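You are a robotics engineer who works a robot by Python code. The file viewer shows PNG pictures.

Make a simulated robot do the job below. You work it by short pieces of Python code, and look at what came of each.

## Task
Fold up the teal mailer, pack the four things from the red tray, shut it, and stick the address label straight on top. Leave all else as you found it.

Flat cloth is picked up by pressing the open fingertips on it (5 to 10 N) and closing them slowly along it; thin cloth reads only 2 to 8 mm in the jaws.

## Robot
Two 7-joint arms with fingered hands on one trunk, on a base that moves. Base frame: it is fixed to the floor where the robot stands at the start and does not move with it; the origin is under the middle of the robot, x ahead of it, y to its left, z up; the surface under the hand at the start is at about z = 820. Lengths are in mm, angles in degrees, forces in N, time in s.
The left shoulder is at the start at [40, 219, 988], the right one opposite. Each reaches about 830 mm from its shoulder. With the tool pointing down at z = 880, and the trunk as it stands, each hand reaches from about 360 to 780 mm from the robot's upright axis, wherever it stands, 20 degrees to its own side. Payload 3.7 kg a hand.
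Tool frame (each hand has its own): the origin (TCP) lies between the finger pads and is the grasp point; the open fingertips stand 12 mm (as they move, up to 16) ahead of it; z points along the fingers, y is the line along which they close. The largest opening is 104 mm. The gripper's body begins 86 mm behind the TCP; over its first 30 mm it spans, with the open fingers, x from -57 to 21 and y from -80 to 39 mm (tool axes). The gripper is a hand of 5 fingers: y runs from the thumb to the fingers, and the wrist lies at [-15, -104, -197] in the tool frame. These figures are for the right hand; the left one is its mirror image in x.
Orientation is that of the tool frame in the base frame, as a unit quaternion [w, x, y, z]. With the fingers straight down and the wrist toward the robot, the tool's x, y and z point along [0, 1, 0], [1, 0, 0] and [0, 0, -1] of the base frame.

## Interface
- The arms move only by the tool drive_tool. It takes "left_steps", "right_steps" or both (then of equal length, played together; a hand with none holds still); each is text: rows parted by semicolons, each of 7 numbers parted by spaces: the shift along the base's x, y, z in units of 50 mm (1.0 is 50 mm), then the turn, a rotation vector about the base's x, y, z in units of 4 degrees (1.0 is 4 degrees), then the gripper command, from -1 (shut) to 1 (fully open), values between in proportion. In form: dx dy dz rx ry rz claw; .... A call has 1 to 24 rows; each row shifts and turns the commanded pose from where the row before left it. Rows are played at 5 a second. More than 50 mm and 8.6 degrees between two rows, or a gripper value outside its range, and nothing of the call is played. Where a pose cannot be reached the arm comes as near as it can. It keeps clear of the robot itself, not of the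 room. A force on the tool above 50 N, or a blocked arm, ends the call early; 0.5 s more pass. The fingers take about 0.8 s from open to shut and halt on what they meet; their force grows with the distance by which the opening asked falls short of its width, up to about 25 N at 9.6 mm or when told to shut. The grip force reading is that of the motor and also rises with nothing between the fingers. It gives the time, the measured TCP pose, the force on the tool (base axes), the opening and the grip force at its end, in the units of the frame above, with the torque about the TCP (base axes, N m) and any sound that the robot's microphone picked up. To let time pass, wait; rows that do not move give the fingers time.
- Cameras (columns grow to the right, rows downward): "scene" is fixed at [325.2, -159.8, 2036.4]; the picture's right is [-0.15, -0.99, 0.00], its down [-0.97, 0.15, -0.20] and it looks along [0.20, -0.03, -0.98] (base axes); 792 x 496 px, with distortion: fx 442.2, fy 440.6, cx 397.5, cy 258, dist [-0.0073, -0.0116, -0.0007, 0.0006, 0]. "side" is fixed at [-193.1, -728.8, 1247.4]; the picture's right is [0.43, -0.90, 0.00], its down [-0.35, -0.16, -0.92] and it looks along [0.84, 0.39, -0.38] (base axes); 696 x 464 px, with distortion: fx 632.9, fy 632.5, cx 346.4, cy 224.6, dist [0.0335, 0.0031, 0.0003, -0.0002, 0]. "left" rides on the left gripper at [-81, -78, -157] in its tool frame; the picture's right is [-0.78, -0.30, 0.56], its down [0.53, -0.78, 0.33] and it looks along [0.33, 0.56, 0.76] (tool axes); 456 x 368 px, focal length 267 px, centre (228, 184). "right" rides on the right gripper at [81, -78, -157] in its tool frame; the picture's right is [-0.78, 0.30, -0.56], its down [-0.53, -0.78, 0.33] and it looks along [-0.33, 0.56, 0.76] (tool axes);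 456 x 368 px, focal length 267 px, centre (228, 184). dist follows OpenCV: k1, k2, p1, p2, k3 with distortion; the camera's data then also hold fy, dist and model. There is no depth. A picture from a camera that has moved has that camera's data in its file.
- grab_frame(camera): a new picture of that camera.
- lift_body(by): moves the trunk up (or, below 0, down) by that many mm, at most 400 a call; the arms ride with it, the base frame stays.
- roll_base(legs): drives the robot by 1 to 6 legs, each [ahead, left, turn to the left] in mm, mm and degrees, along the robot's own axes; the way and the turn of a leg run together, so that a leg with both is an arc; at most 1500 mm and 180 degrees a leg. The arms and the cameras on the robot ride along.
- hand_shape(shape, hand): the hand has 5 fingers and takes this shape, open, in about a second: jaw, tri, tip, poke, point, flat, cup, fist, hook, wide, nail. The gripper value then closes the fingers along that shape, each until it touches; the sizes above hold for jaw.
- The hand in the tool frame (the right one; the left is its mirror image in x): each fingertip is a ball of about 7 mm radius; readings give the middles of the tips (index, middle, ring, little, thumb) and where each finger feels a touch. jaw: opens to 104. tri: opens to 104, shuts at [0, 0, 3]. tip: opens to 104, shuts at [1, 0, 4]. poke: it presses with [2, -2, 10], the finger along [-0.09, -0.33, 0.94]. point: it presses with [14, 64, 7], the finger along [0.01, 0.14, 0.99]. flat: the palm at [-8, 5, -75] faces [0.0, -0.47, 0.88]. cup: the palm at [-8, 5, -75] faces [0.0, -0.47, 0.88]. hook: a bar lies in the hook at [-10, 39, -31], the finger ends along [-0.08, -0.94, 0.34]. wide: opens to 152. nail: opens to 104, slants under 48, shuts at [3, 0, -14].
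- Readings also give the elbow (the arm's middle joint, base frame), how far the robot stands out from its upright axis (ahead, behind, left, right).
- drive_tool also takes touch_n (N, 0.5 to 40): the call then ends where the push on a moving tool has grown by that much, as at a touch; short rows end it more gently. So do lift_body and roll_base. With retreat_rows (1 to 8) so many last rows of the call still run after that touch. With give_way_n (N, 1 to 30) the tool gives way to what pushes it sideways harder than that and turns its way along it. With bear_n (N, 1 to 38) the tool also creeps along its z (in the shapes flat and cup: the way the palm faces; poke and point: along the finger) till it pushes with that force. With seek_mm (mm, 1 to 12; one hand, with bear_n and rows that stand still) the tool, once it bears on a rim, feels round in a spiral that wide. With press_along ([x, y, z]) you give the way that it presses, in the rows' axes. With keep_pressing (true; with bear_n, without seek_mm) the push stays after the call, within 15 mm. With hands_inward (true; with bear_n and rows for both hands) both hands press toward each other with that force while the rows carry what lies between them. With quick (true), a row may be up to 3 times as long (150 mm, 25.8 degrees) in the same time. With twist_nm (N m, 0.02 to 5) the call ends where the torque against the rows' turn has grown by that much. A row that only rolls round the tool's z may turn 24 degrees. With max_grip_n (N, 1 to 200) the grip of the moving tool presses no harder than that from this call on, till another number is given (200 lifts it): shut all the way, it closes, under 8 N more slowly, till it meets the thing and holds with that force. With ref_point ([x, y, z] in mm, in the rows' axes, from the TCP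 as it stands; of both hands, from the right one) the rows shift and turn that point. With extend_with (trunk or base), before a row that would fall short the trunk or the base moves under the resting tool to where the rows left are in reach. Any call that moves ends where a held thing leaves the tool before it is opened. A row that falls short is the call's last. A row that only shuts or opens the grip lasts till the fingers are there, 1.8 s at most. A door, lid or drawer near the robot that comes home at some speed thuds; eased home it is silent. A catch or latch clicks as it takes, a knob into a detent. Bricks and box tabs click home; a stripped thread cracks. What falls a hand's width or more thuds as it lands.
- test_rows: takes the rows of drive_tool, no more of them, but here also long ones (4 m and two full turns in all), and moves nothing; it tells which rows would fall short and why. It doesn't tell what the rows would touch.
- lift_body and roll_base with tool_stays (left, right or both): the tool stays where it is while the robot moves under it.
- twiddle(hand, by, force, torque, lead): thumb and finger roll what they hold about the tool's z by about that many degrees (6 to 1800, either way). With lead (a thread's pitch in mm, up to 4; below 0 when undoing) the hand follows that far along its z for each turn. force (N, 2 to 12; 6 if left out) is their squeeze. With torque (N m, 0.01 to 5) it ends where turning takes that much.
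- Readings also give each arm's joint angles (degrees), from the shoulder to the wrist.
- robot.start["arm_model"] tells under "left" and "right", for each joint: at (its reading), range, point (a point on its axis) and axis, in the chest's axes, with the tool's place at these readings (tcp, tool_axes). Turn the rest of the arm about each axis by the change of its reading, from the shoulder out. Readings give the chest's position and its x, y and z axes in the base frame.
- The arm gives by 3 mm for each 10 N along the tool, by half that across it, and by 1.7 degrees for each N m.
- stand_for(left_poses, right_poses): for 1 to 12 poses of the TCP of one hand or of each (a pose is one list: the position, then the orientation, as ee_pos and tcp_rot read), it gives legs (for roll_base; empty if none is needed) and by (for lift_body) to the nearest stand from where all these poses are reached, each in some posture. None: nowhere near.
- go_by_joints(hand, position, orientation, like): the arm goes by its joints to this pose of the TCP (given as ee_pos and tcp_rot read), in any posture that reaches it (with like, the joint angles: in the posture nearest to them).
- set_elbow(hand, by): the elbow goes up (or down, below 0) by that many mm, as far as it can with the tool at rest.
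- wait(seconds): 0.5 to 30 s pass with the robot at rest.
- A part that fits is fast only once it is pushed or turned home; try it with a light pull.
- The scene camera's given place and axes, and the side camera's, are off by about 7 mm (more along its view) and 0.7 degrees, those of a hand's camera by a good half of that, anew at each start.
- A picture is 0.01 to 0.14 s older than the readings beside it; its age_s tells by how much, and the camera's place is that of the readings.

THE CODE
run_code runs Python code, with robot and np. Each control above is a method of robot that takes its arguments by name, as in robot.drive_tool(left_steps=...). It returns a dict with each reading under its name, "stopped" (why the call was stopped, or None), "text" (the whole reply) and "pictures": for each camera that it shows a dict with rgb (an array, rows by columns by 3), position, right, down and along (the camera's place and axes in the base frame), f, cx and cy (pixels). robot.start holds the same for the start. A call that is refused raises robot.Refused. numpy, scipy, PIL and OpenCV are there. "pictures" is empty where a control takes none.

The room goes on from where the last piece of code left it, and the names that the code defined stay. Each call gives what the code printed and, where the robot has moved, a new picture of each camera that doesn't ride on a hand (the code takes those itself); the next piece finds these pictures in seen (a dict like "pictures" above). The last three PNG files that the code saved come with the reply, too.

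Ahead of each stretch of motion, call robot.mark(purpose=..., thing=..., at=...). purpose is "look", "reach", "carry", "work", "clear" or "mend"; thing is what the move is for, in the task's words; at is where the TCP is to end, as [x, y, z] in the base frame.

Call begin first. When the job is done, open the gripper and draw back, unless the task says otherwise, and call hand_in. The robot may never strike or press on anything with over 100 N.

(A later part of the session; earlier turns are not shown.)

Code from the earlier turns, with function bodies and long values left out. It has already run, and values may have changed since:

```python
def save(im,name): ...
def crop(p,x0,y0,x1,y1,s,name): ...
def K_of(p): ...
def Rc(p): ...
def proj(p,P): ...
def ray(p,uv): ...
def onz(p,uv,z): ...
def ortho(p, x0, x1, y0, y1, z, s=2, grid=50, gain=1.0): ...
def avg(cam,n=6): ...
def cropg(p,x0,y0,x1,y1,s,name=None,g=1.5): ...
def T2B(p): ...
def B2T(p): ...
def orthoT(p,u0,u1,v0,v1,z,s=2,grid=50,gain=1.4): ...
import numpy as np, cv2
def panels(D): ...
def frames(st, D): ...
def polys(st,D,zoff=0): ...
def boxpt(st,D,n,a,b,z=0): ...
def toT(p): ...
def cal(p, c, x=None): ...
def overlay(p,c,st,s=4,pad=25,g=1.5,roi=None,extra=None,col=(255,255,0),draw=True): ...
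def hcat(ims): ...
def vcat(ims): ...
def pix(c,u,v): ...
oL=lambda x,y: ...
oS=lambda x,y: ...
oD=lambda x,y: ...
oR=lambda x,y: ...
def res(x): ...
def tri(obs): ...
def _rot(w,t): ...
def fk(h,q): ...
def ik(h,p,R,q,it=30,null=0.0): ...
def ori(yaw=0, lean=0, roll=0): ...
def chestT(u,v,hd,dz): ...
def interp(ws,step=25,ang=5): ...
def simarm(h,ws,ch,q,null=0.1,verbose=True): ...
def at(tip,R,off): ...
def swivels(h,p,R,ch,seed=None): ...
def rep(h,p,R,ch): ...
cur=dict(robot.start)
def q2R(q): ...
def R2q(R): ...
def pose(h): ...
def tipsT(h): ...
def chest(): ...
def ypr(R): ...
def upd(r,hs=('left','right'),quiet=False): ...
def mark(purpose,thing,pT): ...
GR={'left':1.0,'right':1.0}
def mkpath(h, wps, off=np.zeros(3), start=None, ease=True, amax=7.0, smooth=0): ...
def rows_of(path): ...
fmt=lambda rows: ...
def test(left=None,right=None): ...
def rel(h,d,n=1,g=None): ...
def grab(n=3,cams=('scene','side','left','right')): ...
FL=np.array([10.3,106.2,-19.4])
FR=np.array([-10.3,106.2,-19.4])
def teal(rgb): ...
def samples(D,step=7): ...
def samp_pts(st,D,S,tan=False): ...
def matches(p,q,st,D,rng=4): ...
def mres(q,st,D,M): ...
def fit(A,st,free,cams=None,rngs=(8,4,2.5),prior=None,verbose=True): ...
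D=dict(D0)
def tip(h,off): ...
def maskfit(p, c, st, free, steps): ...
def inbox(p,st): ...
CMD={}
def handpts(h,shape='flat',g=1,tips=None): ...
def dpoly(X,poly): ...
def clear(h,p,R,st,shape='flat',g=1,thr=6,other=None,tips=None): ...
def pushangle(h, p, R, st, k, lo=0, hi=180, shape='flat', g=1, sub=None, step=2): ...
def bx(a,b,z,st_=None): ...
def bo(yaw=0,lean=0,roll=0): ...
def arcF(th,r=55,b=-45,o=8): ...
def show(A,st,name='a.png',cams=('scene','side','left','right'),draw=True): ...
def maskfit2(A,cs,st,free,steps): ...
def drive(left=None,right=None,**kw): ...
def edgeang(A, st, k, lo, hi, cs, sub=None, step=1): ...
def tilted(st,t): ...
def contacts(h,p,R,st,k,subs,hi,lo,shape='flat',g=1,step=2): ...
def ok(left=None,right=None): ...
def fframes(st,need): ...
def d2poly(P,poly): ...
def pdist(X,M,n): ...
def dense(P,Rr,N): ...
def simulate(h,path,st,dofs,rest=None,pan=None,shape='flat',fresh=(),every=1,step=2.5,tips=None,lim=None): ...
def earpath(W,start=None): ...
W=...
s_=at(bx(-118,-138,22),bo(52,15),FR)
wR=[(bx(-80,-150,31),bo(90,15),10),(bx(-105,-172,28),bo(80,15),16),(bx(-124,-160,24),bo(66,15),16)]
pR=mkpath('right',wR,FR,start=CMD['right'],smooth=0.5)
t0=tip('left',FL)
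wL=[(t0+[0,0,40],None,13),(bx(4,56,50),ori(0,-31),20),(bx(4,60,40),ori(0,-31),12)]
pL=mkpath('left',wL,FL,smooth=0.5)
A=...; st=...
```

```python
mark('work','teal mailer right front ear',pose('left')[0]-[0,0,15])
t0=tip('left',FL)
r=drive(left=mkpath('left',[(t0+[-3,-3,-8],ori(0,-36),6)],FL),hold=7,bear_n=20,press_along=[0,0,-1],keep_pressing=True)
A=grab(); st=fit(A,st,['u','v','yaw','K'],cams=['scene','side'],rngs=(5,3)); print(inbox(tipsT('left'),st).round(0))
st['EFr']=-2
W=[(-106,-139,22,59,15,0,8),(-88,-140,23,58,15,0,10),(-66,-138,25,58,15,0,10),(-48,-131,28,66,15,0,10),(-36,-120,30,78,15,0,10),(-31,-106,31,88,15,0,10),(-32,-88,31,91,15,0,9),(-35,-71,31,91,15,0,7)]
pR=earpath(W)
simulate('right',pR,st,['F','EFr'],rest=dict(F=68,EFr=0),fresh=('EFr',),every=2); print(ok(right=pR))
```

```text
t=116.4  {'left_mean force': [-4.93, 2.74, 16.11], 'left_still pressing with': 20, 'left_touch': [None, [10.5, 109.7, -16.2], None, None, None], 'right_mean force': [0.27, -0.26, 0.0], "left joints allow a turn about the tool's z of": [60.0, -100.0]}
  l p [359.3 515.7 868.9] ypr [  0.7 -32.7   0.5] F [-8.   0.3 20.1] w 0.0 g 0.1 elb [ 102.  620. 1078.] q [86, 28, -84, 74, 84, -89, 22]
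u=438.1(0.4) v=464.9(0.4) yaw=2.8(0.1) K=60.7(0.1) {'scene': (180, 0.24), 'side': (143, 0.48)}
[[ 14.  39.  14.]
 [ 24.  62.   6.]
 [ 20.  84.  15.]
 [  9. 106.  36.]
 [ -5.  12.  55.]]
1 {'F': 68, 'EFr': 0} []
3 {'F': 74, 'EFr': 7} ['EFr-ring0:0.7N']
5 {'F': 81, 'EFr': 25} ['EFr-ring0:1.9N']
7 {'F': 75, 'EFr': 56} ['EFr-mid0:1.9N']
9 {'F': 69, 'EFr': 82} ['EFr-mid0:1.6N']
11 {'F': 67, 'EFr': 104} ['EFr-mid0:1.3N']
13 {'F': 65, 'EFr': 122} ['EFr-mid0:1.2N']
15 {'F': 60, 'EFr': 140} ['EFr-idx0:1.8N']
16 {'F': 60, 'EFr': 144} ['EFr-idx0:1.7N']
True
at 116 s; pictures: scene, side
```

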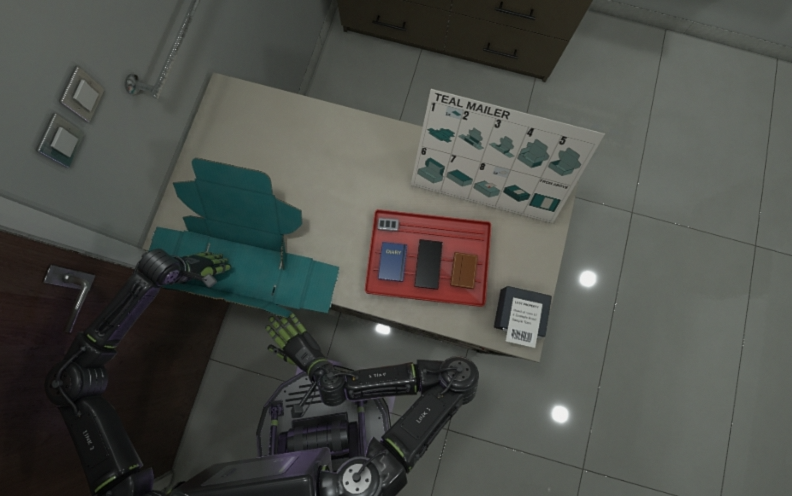

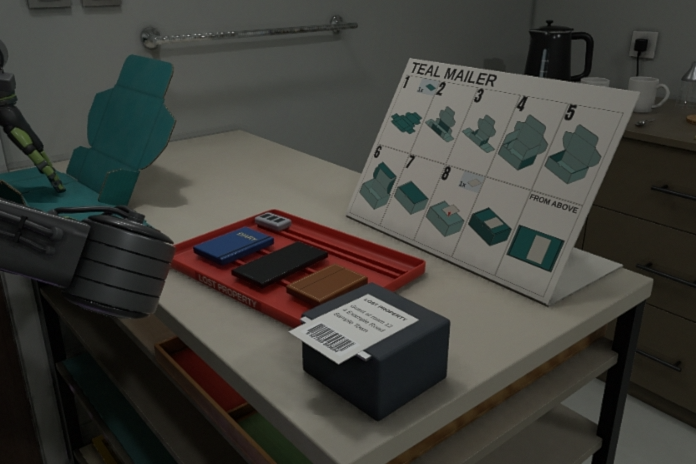

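```python
r=drive(right=pR[:9])
if np.linalg.norm(cur['right_contact_force'])<5:
    r=drive(right=pR[8:],hold=2)
A=grab()
st=fit(A,st,['u','v','yaw','K'],cams=['scene','side'],rngs=(5,3))
e=edgeang(A,st,'F',40,90,['scene','left'],sub=['F','EFl']); st['F']=e['left'][0]
e=edgeang(A,st,'EFr',100,170,['scene','left'],step=2); st['EFr']=e['left'][0]
print(inbox(tipsT('right'),st).round(0))
show(A,st,cams=('scene','left'))
```

```text
t=118.5  {'left_still pressing with': 20, 'left_touch': [[-11.9, 97.7, -18.1], [10.9, 120.3, -32.1], [33.1, 99.6, -19.2], None, None], 'right_touch': [None, None, [-36.5, 103.3, -22.2], None, None], "right joints allow a turn about the tool's z of": [120.0, -20.0]}
  r p [357.6 246.4 804.6] ypr [70.5 14.7  0. ] F [-2.  -1.5 -2.2] w 0.4 g 0.1 elb [ 323. -192. 1013.] q [64, 59, -88, 128, 36, -37, 41]
t=121.0  {'left_mean force': [12.69, 8.08, 22.11], 'left_still pressing with': 20, 'left_touch': [None, [7.4, 113.6, -18.6], None, None, [-34.5, 27.0, -55.3]], 'right_mean force': [-12.13, -15.03, 4.09], 'right_touch': [None, None, None, [-59.0, 78.3, -33.8], None], "right joints allow a turn about the tool's z of": [0.0, -160.0]}
  r p [406.7 291.4 807.6] ypr [92.7 16.9 -0.7] F [ -3.3 -17.1   3.4] w 0.4 g 0.0 elb [ 357. -138. 1046.] q [79, 49, -99, 103, 104, -24, -31]
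u=458.8(2.5) v=454.8(3.2) yaw=5.4(1.0) K=64.8(0.5) {'scene': (10, 0.39), 'side': (32, 1.08)}
F {'scene': (90.0, 2.77), 'left': (72.0, 2.28)}
EFr {'scene': (160.0, 2.13), 'left': (164.0, 3.15)}
[[ -75.  -72.   37.]
 [ -52.  -63.   35.]
 [ -31.  -73.   37.]
 [ -10. -102.   42.]
 [-106. -116.   46.]]
at 121 s; pictures: scene, side, a.png
```

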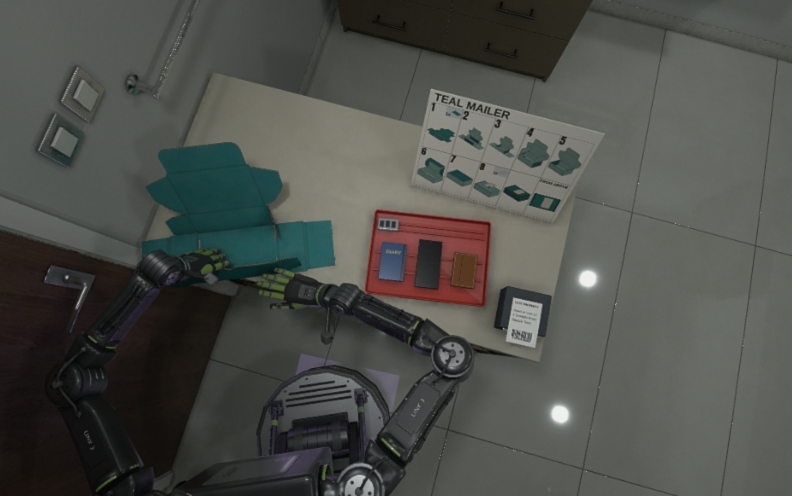

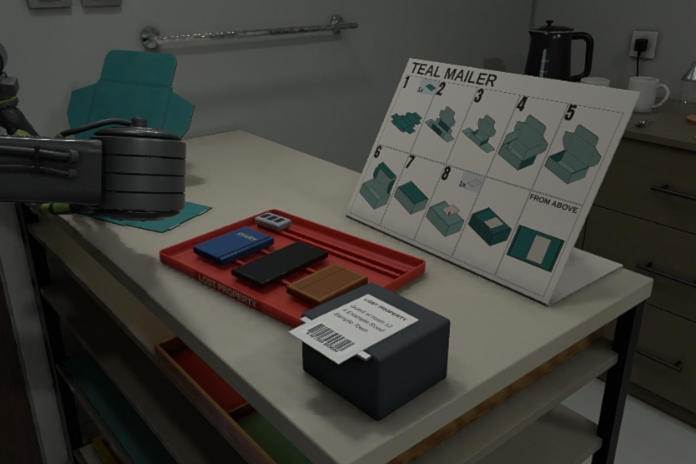

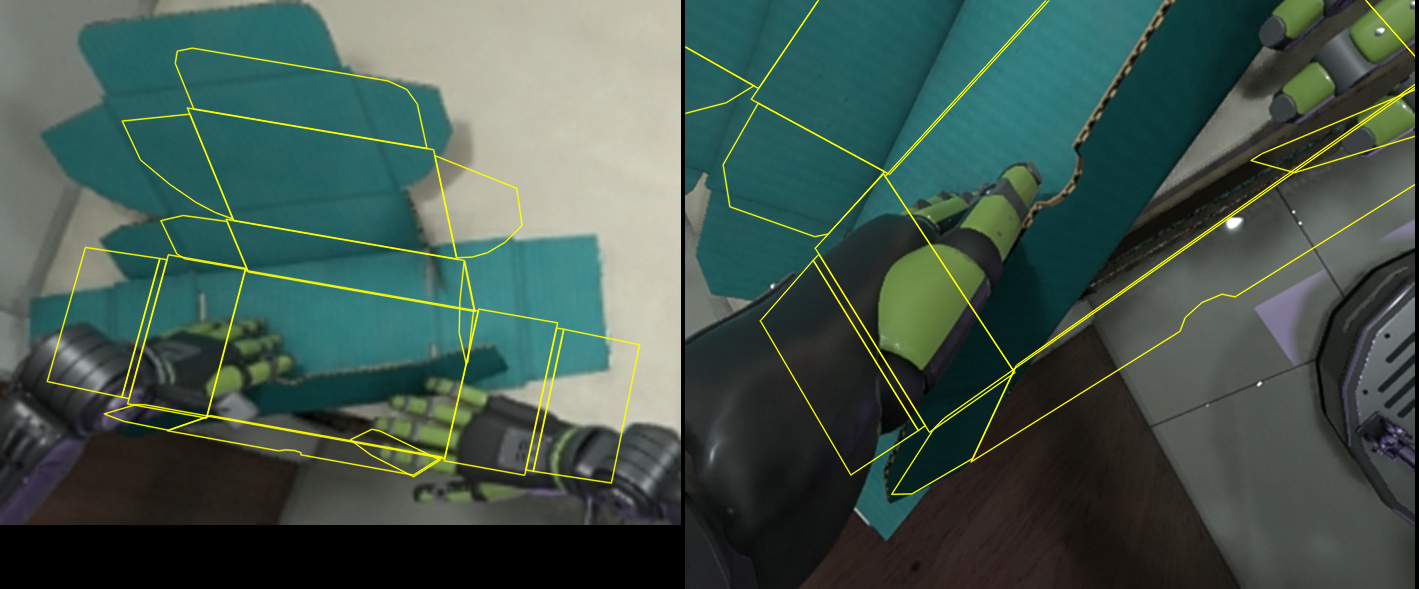

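```python
s1=maskfit2(A,['scene','side'],dict(st,u=490,v=480,yaw=22,F=112,EFr=5,K=61),['u','v','yaw','K'],[8,8,3,4])
s1=fit(A,s1,['u','v','z','yaw','pitch','roll','K'],cams=['scene','side'],rngs=(5,3))
e=edgeang(A,s1,'F',90,135,['scene','left','right'],sub=['F','EFl']); s1['F']=e['left'][0]
e=edgeang(A,s1,'EFr',-10,60,['scene','right'],step=2); s1['EFr']=e['scene'][0]
print(inbox(tipsT('right'),s1).round(0),inbox(tipsT('left'),s1).round(0))
print(polys(s1,D)['Il'].round(0))
show(A,s1)
```

```text
u=478.8(0.4) v=487.9(0.5) z=821.5(0.5) yaw=22.1(0.1) pitch=0.0(0.3) roll=-0.5(0.1) K=61.1(0.3) {'scene': (220, 0.23), 'side': (126, 0.22)}
F {'scene': (98.0, 1.48), 'left': (101.0, 1.56), 'right': (102.0, 1.51)}
EFr {'scene': (14.0, 3.1), 'right': (0.0, 2.53)}
[[-124.  -71.   37.]
 [ -99.  -69.   35.]
 [ -81.  -85.   37.]
 [ -70. -118.   41.]
 [-166. -104.   46.]] [[ -6.  31.  13.]
 [ 13.  47.   6.]
 [ 14.  71.  17.]
 [  7.  95.  37.]
 [-34.   7.  53.]]
[[342. 645. 821.]
 [468. 696. 821.]
 [439. 763. 821.]
 [316. 713. 821.]]
at 121 s; pictures: a.png
```

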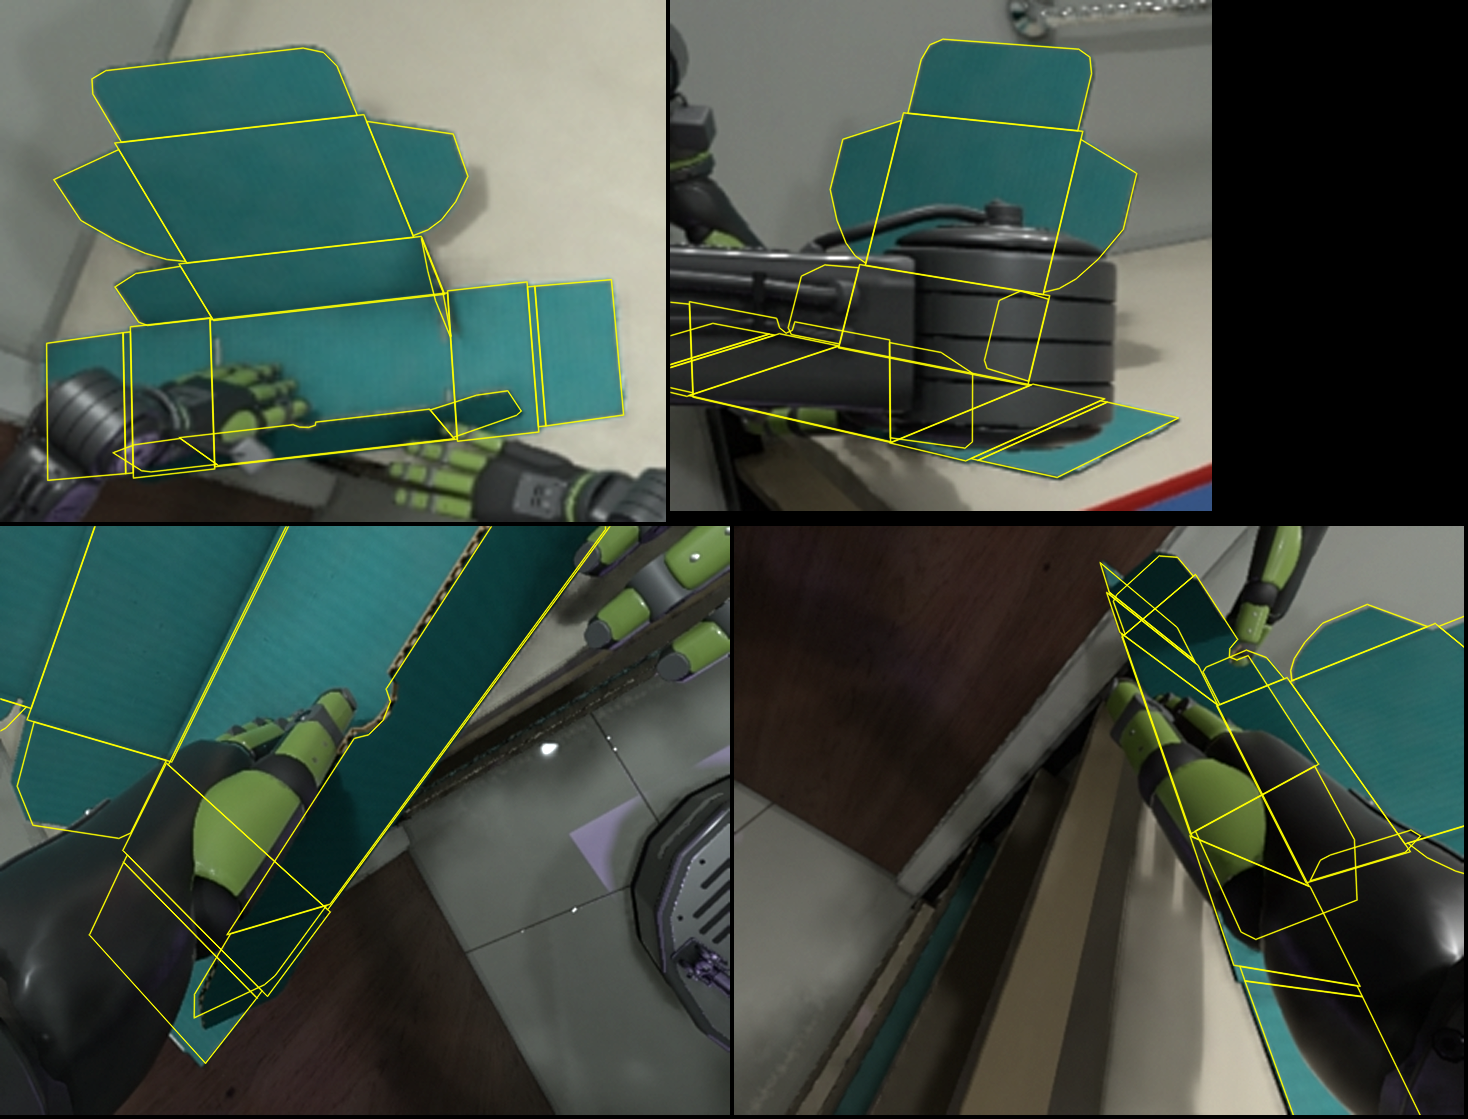

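```python
st=dict(s1,z=822,pitch=0,roll=0,F=78,EFr=0)
tc=CMD['right'][0]+CMD['right'][1]@FR
wR=[(tc+[-32,-38,0],None,12),(np.array([345.,235,870]),ori(85,14),26)]
pR=mkpath('right',wR,FR,start=CMD['right'],smooth=0.5)
if ok(right=pR):
    mark('mend','teal mailer',pR[-1][0]); r=drive(right=pR)
    t0=tip('left',FL)
    pL=mkpath('left',[(t0+[0,0,45],None,14),(t0+[10,-5,120],ori(12,-18),26),(t0+[25,0,165],ori(20,5),26)],FL,smooth=0.7)
    print([clear('left',p,R,st,thr=10) for p,R,g in pL[3:]])
    if ok(left=pL):
        r=drive(left=pL); CMD['left']=None
        upd(robot.hand_shape(shape='jaw',hand='left'),hs=('left',)); GR['left']=1.
        A=grab(); st=maskfit2(A,['scene','side'],st,['u','v','yaw','K'],[6,6,2,4])
        st=fit(A,st,['u','v','yaw','K'],cams=['scene','side'],rngs=(5,3))
        e=edgeang(A,st,'F',55,100,['scene','left','right'],sub=['F','EFl','EFr']); st['F']=e['left'][0]
        show(A,st,cams=('scene','left'))
```

```text
t=124.3  {'left_still pressing with': 20, 'left_touch': [None, [9.0, 111.9, -17.1], None, None, None], "right joints allow a turn about the tool's z of": [0.0, 0.0]}
  r p [328.6 140.6 823.3] ypr [85.2 13.9 -0.1] F [-0.4  1.1 -0.6] w 0.4 g 0.1 elb [ 250. -277. 1077.] q [83, 81, -106, 132, 88, -24, -18]
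[{}, {}, {}, {}, {}, {}, {}, {}, {}]
t=127.0  {"left joints allow a turn about the tool's z of": [140.0, -140.0]}
  l p [390.5 480.  953.6] ypr [19.8  0.3 -0.4] F [-0.5 -0.  -0.1] w 0.0 g 0.1 elb [  61.  649. 1105.] q [93, 37, -82, 104, 61, -81, 64]
t=127.9  {}
  l p [390.5 479.7 953.6] ypr [19.7  0.3 -0.4] F [ 0.2 -0.4  0.5] w 99.6 g 0.1 elb [  61.  649. 1105.] q [93, 37, -82, 104, 61, -81, 64]
u=468.8(0.3) v=484.4(0.4) yaw=22.1(0.1) K=60.8(0.2) {'scene': (239, 0.39), 'side': (152, 0.55)}
F {'scene': (79.0, 1.64), 'left': (76.0, 3.37), 'right': (71.0, 2.07)}
at 128 s; pictures: scene, side, a.png
```

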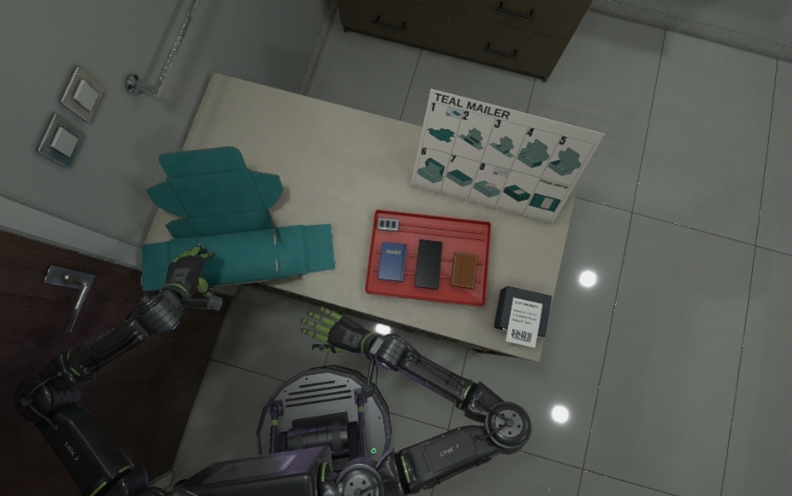

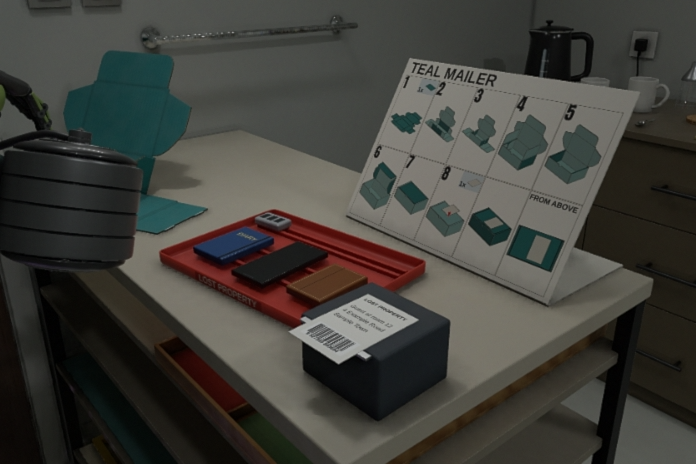

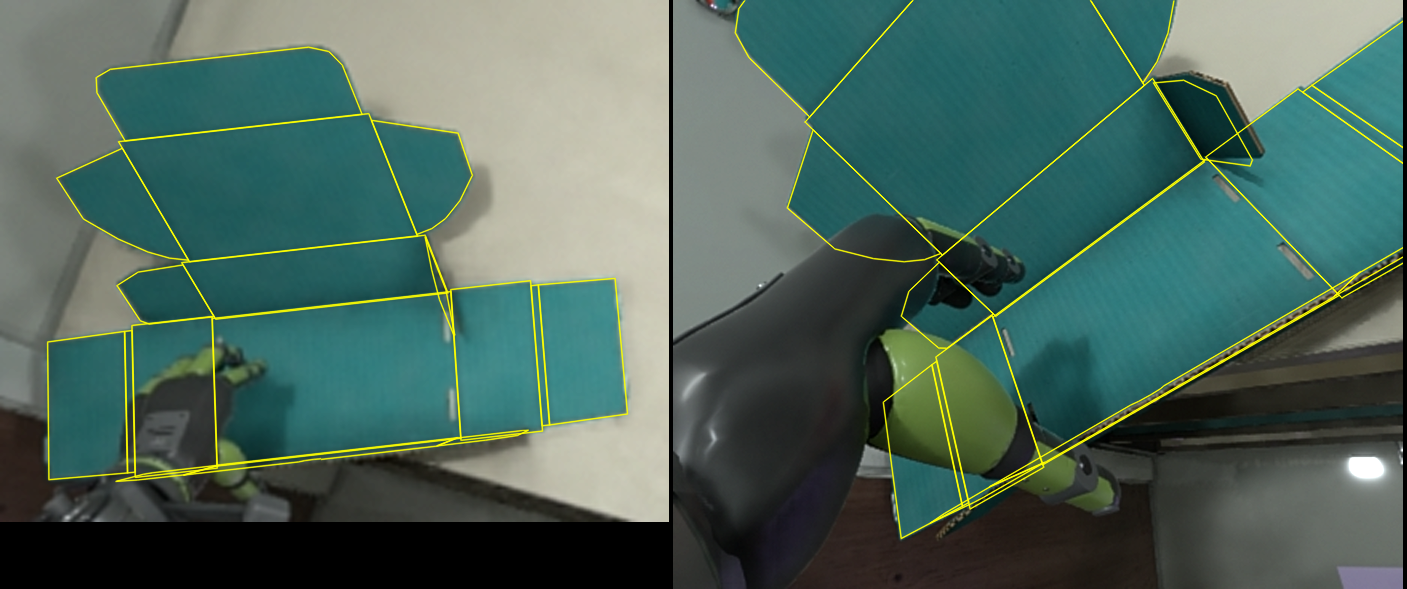

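```python
st.update(F=77,EKr=68,EFr=0)
def stand():
    x,y,hd=cur['robot x, y, heading']; return np.r_[B2T([x,y,0])[:2],hd+24.6]
def leg_to(u,v,hd):
    s=stand(); dt=hd-s[2]; d=np.array([u-s[0],v-s[1]]); a=np.radians(s[2]+dt/2)
    k=1 if abs(dt)<1e-3 else np.radians(dt/2)/np.sin(np.radians(dt/2))
    return [float(k*(np.cos(a)*d[0]+np.sin(a)*d[1])),float(k*(-np.sin(a)*d[0]+np.cos(a)*d[1])),float(dt)]
print(stand(),leg_to(-110,167,10))
def onF(hh,b,off=0,s=None): return boxpt(s or st,D,'F',-71-hh,b,-1+off)
pp=onF(46,2); Rl=bo(0,11)
mark('reach','teal mailer front wall',pp)
upd(robot.roll_base(legs=[leg_to(-110,167,10)],tool_stays='left')); print(stand())
pL=mkpath('left',[(pp+[-8,-3,50],Rl,20,0.2),(pp,Rl,16,-0.1),(pp,Rl,16,-1)])
print([clear('left',p,R,st,'jaw',g,thr=4) for p,R,g in pL])
if ok(left=pL):
    r=drive(left=pL,hold=3)
    print(cur['left_fingertips'])
    A=grab(); st=fit(A,st,['u','v','yaw','K'],cams=['scene','side'],rngs=(5,3))
```

```text
[-58.2411071  164.92453863  23.9       ] [-49.025525319342925, 17.116882643248577, -13.900000000000002]
t=130.4  {}
  l p [390.2 480.7 952.1] ypr [20.1  0.  -0.3] F [ 0.1 -0.6  0.5] w 99.1 g 0.1 elb [  70.  655. 1102.] q [92, 50, -81, 105, 60, -83, 65]
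  r p [262.2  51.  823.5] ypr [71.2 13.9 -0. ] F [-0.4  0.5  0.5] w 0.4 g 0.0 elb [  84. -336. 1080.] q [85, 81, -108, 132, 88, -24, -19]
[-108.26123727  167.75942449   10.1       ]
[{}, {}, {}, {}, {}, {}, {}, {}, {}, {'F': 'mid0:-1'}]
t=135.4  {'left_mean force': [0.06, 0.01, 0.28], 'left_touch': [[-10.2, 4.2, 3.2], [11.0, 3.2, 3.1], [26.9, 2.5, -0.3], None, [-2.1, -0.1, 0.8]], 'right_mean force': [-0.03, 0.02, -0.22], "left joints allow a turn about the tool's z of": [220.0, -100.0]}
  l p [393.4 454.1 867.2] ypr [22.3 11.2 -0.3] F [ 0.4 -0.1 -0.3] w 4.7 g 24.9 elb [  76.  650. 1057.] q [81, 48, -89, 113, 34, -79, 85]
[[-9.4, 8.1, 3.2], [11.2, 8.0, 3.2], [27.7, 7.1, -0.3], [43.1, 7.0, -12.4], [-2.1, -3.9, 1.2]]
u=470.4(0.3) v=485.9(0.4) yaw=25.7(0.1) K=61.6(0.2) {'scene': (211, 0.36), 'side': (174, 0.52)}
at 135 s; pictures: scene, side
```

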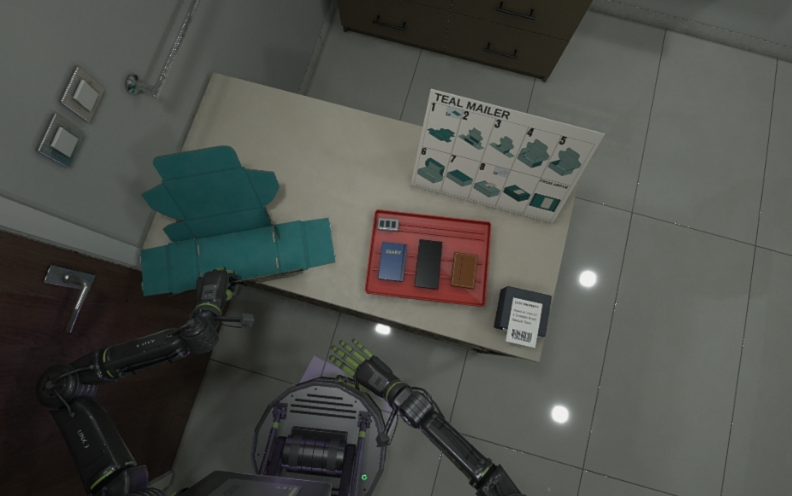

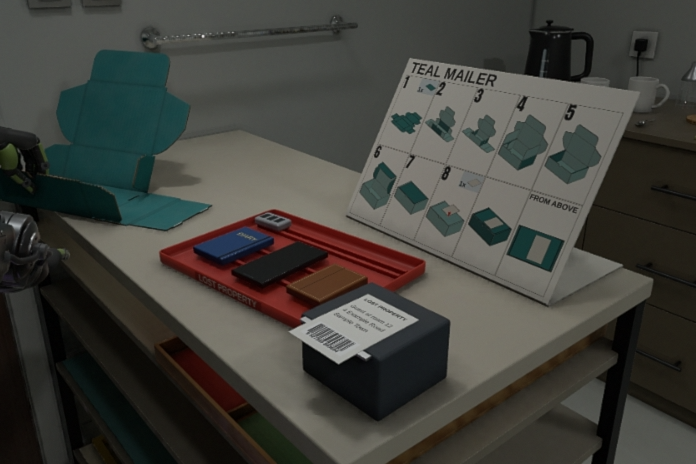

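```python
def carry(h,st0,targets,sp=16,amax=4):
    p,R=pose(h); c0=np.array([st0['u'],st0['v'],0]); w=[]
    for u,v,yw,dz in targets:
        Rz=_rot([0,0,1],np.radians(yw-st0['yaw'])); w.append((np.array([u,v,dz])+Rz@(p-c0),Rz@R,sp))
    return mkpath(h,w,amax=amax,smooth=0.5)
pL=carry('left',st,[(498,425,-3,1)])
if ok(left=pL):
    mark('mend','teal mailer',pL[-1][0]); r=drive(left=pL)
    r=drive(left=rel('left',[0,0,0],6),bear_n=14,press_along=[0,0,-1],keep_pressing=True)
    A=grab(); st.update(u=498,v=425,yaw=-2); st=maskfit2(A,['scene','side'],st,['u','v','yaw'],[6,6,2])
    st=fit(A,st,['u','v','yaw','K','F'],cams=['scene','side'],rngs=(5,3))
    e=edgeang(A,st,'F',55,100,['scene','left','side'],sub=['F','EFl','EFr'])
    print(inbox(tipsT('left'),st).round(0))
    show(A,st)
```

```text
t=137.9  {'left_touch': [[-6.8, 7.5, 2.8], [7.8, 0.9, 2.4], None, None, [-1.0, 2.0, 1.0]], "left joints allow a turn about the tool's z of": [190.0, -140.0]}
  l p [414.6 433.4 866.6] ypr [-6.6 11.  -0.1] F [-0.6 -0.1 -0.5] w 3.7 g 24.9 elb [  59.  662. 1062.] q [82, 52, -89, 107, 47, -52, 54]
t=139.3  {'left_mean force': [-0.87, 1.1, 10.6], 'left_still pressing with': 14, 'left_touch': [[-4.2, 6.8, 3.5], [8.9, 1.5, 1.8], None, None, [0.0, 2.4, 1.1]], 'right_mean force': [-0.42, 0.23, 0.0], "left joints allow a turn about the tool's z of": [190.0, -140.0]}
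  l p [415.  433.4 865.5] ypr [-6.5 12.  -0. ] F [-1.5  1.1 12.8] w 3.9 g 25.4 elb [  55.  662. 1061.] q [81, 52, -89, 107, 45, -51, 54]
u=494.7(0.3) v=452.1(0.4) yaw=15.4(0.1) K=61.2(0.2) F=82.6(0.6) {'scene': (272, 0.33), 'side': (181, 0.5)}
F {'scene': (82.0, 1.59), 'left': (83.0, 1.74), 'side': (78.0, 1.64)}
[[-74.  -5.  41.]
 [-72.  10.  42.]
 [-71.  28.  45.]
 [-63.  42.  56.]
 [-85.   2.  42.]]
at 139 s; pictures: scene, side, a.png
```

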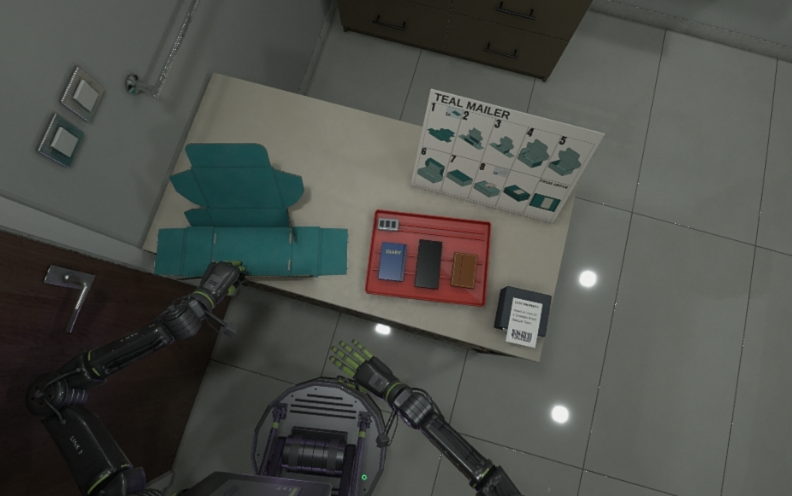

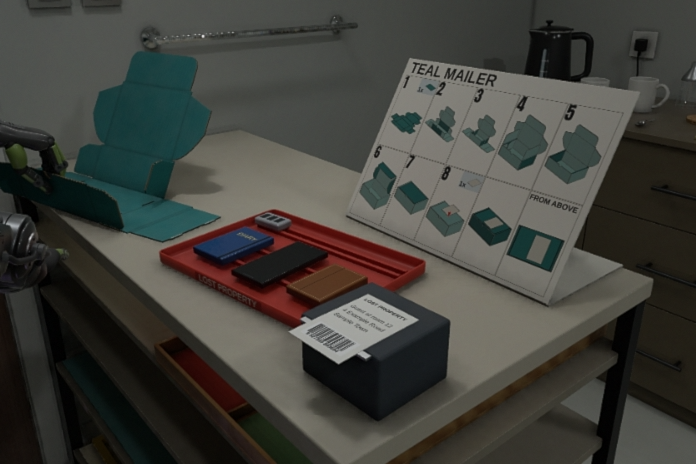

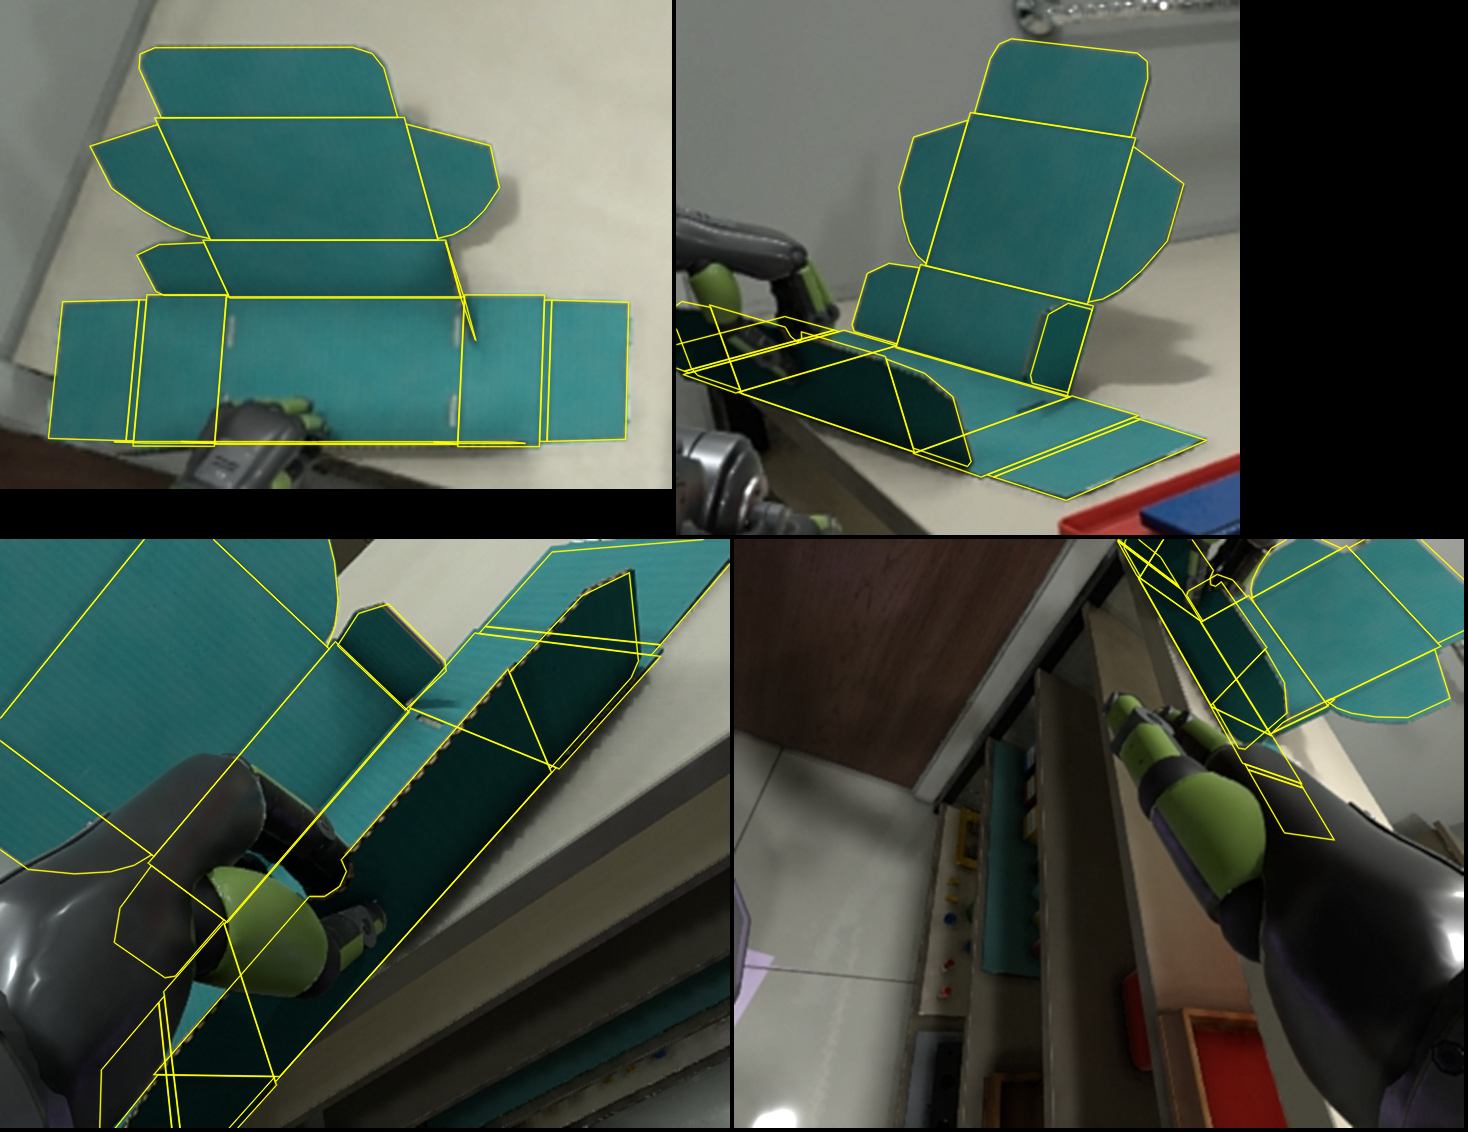

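```python
r=drive(left=rel('left',[0,0,0],4),bear_n=20,press_along=[0,0,-1],keep_pressing=True)
CMD['right']=None
W=[(-135,-160,40,48,15,0,30),(-106,-140,24,46,15,0,16),(-88,-140,23,46,15,0,9),(-66,-138,23,50,15,0,8),(-54,-134,24,56,15,0,8)]
pR=earpath(W)
print([clear('right',p,R,st,thr=8,other=pose('left')+('jaw',-1)) for p,R,g in pR])
if ok(right=pR):
    mark('work','teal mailer right front ear',pR[-1][0]); r=drive(right=pR,hold=2)
    A=grab(); st=maskfit2(A,['scene','side'],dict(st,EFr=45),['u','v','yaw'],[4,4,2])
    st=fit(A,st,['u','v','yaw','K'],cams=['scene','side'],rngs=(5,3))
    e=edgeang(A,st,'F',60,105,['scene','left'],sub=['F']); st['F']=e['left'][0]
    e=edgeang(A,st,'EFr',0,90,['scene','left'],step=2); st['EFr']=e['left'][0]
    print(inbox(tipsT('right'),st).round(0))
    show(A,st,cams=('scene','left'))
```

```text
t=140.3  {'left_mean force': [-1.34, 3.76, 17.35], 'left_still pressing with': 20, 'left_touch': [[-4.7, 6.5, 3.8], [9.0, 1.4, 1.1], [24.7, -4.7, -1.0], None, [-1.4, 1.5, 0.9]], 'right_mean force': [0.21, -0.11, -0.15], "left joints allow a turn about the tool's z of": [190.0, -140.0]}
  l p [415.6 433.8 864.9] ypr [-6.5 12.2 -0.1] F [-3.3  2.6 19.4] w 3.6 g 25.3 elb [  56.  660. 1062.] q [81, 52, -89, 107, 45, -51, 54]
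[{}, {}, {}, {}, {}, {}, {}, {}, {}, {}, {'EFr': 'ring0:4'}, {'EFr': 'ring0:-4'}, {'EFr': 'ring1:-6'}, {'EFr': 'ring2:-8'}, {'EFr': 'mid1:-5'}, {'EFr': 'mid3:-8'}, {'EFr': 'mid4:-7'}]
t=144.3  {'left_mean force': [-0.24, 2.93, 19.98], 'left_still pressing with': 20, 'left_touch': [[-6.0, 7.7, 4.0], [8.6, 1.3, 2.4], [25.2, -3.7, -1.5], None, [-1.9, 2.6, 0.8]], 'right_mean force': [-2.36, -1.46, -0.64], 'right_touch': [None, [-8.3, 112.9, -18.1], None, None, None], "right joints allow a turn about the tool's z of": [0.0, -130.0]}
  r p [438.9 219.3 798.1] ypr [71.4 15.1  0. ] F [-1.1 -2.5 -1.5] w 0.4 g 0.0 elb [ 258. -164. 1050.] q [82, 37, -103, 87, 104, -22, -24]
u=494.5(0.3) v=452.3(0.4) yaw=15.4(0.1) K=61.5(0.1) {'scene': (233, 0.31), 'side': (171, 0.44)}
F {'scene': (79.0, 1.73), 'left': (87.0, 1.46)}
EFr {'scene': (60.0, 2.66), 'left': (54.0, 4.35)}
[[ -76. -132.   25.]
 [ -51. -136.   21.]
 [ -40. -154.   24.]
 [ -34. -188.   31.]
 [-125. -153.   36.]]
at 145 s; pictures: scene, side, a.png
```

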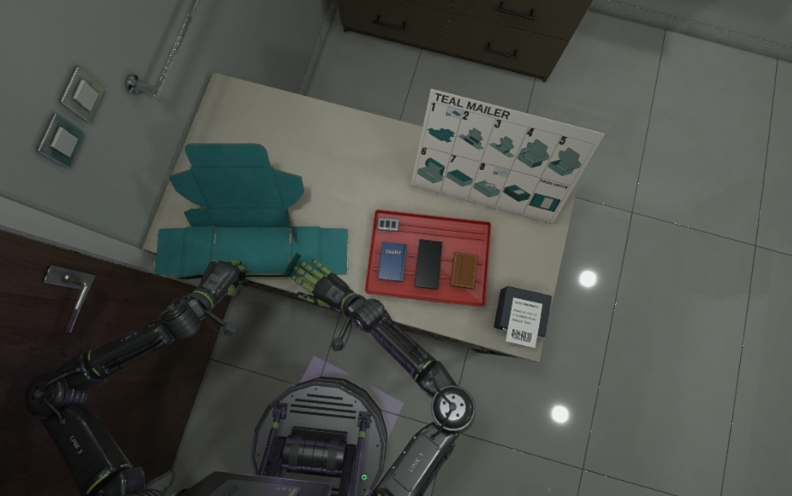

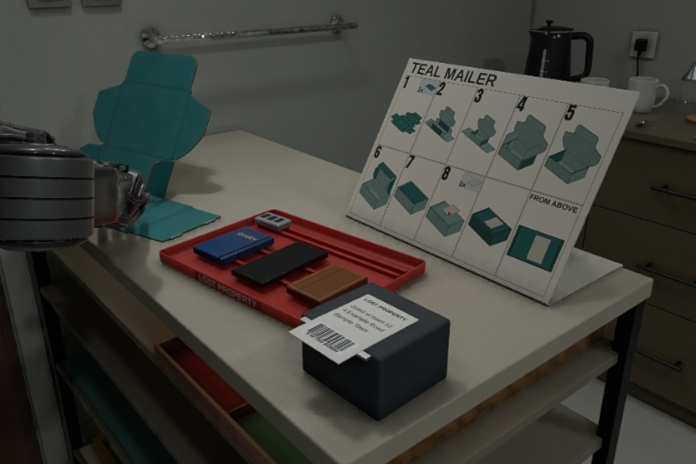

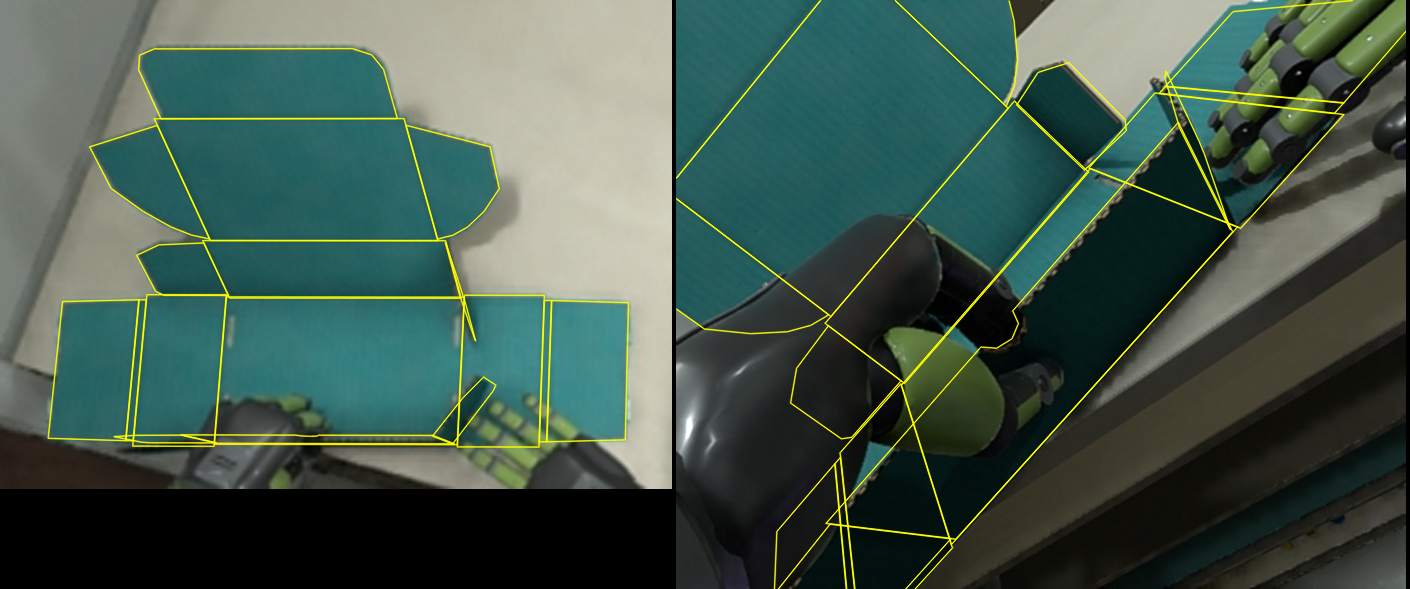

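```python
st.update(F=85,EFr=56)
W=[(-38,-128,25,64,15,0,9),(-28,-116,26,72,15,0,9),(-26,-100,27,76,15,0,9),(-30,-82,27,78,15,0,8),(-36,-66,27,80,15,0,6)]
pR=earpath(W,start=CMD['right'])
simulate('right',pR,st,['EFr','EKr','K'],rest=dict(EFr=0),pan=['EFr','EKr','F'],every=1); print(ok(right=pR),clear('right',*pR[-1][:2],dict(st,EFr=150),other=pose('left')+('jaw',-1)))
```

```text
1 {'EFr': 59, 'EKr': 68, 'K': 61} ['EFr-mid0:2.0N']
2 {'EFr': 70, 'EKr': 68, 'K': 61} ['EFr-mid0:1.8N']
3 {'EFr': 80, 'EKr': 68, 'K': 61} ['EFr-mid0:1.6N']
4 {'EFr': 90, 'EKr': 68, 'K': 61} ['EFr-mid0:1.5N']
5 {'EFr': 100, 'EKr': 68, 'K': 61} ['EFr-mid0:1.4N']
6 {'EFr': 112, 'EKr': 68, 'K': 61} ['EFr-idx0:2.9N']
7 {'EFr': 129, 'EKr': 68, 'K': 61} ['EFr-idx0:2.8N']
8 {'EFr': 144, 'EKr': 68, 'K': 61} ['EFr-idx0:2.5N']
9 {'EFr': 154, 'EKr': 68, 'K': 61} ['EFr-idx0:2.2N']
10 {'EFr': 161, 'EKr': 68, 'K': 61} ['EFr-idx0:2.0N']
11 {'EFr': 166, 'EKr': 68, 'K': 61} ['EFr-idx0:1.8N']
12 {'EFr': 169, 'EKr': 68, 'K': 61} ['EFr-idx0:1.7N']
True {'F': 'idx4:2', 'EFr': 'idx1:-7'}
at 145 s; pictures: scene, side
```

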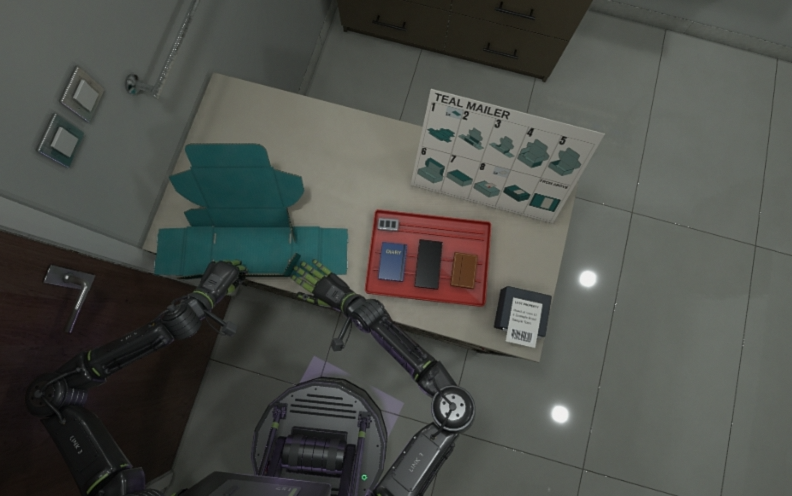

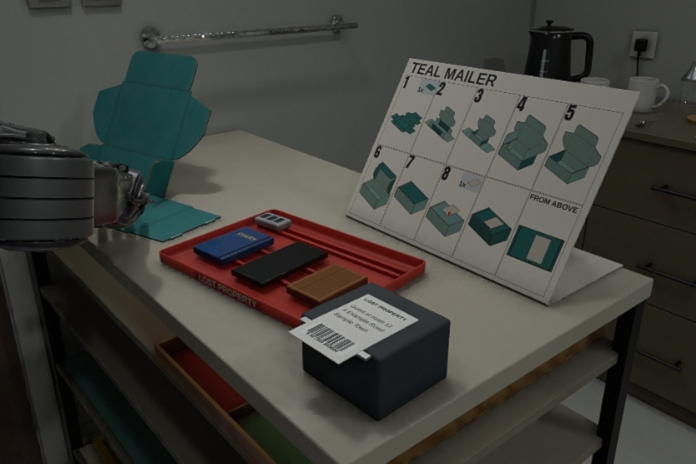

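```python
W=[(-38,-128,25,64,15,0,9),(-26,-116,26,72,15,0,9),(-23,-100,27,78,15,0,8),(-25,-80,27,80,15,0,7)]
pR=earpath(W,start=CMD['right'])
mark('work','teal mailer right front ear',pR[-1][0]); r=drive(right=pR,hold=2)
A=grab()
st=fit(A,st,['u','v','yaw','K'],cams=['scene','side'],rngs=(5,3))
e=edgeang(A,st,'F',60,105,['scene','left'],sub=['F']); st['F']=e['left'][0]
e=edgeang(A,st,'EFr',110,170,['scene','left'],step=2); st['EFr']=e['left'][0]
print(inbox(tipsT('right'),st).round(0))
show(A,st,cams=('scene','left'))
```

```text
t=148.0  {'left_mean force': [-1.31, 2.77, 20.77], 'left_still pressing with': 20, 'left_touch': [[-5.8, 7.2, 4.0], [8.9, 1.9, 1.3], [25.9, -3.9, -2.0], None, [-2.1, 1.8, -0.1]], 'right_mean force': [0.54, -1.05, 0.1], 'right_touch': [[16.2, 103.4, -21.6], None, None, None, None], "right joints allow a turn about the tool's z of": [40.0, -10.0]}
  r p [489.5 268.  801.9] ypr [95.3 15.1  0.4] F [ 0.2 -0.7 -0.4] w 95.8 g 0.0 elb [ 273.  -34. 1012.] q [74, 12, -79, 37, 126, -62, -77]
u=494.4(0.3) v=451.9(0.4) yaw=15.4(0.1) K=61.4(0.1) {'scene': (217, 0.25), 'side': (137, 0.37)}
F {'scene': (79.0, 1.76), 'left': (87.0, 1.36)}
EFr {'scene': (170.0, 1.96), 'left': (152.0, 2.87)}
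[[ -49.  -89.   27.]
 [ -26.  -83.   21.]
 [  -7.  -95.   28.]
 [  12. -123.   34.]
 [ -85. -128.   40.]]
at 148 s; pictures: scene, side, a.png
```

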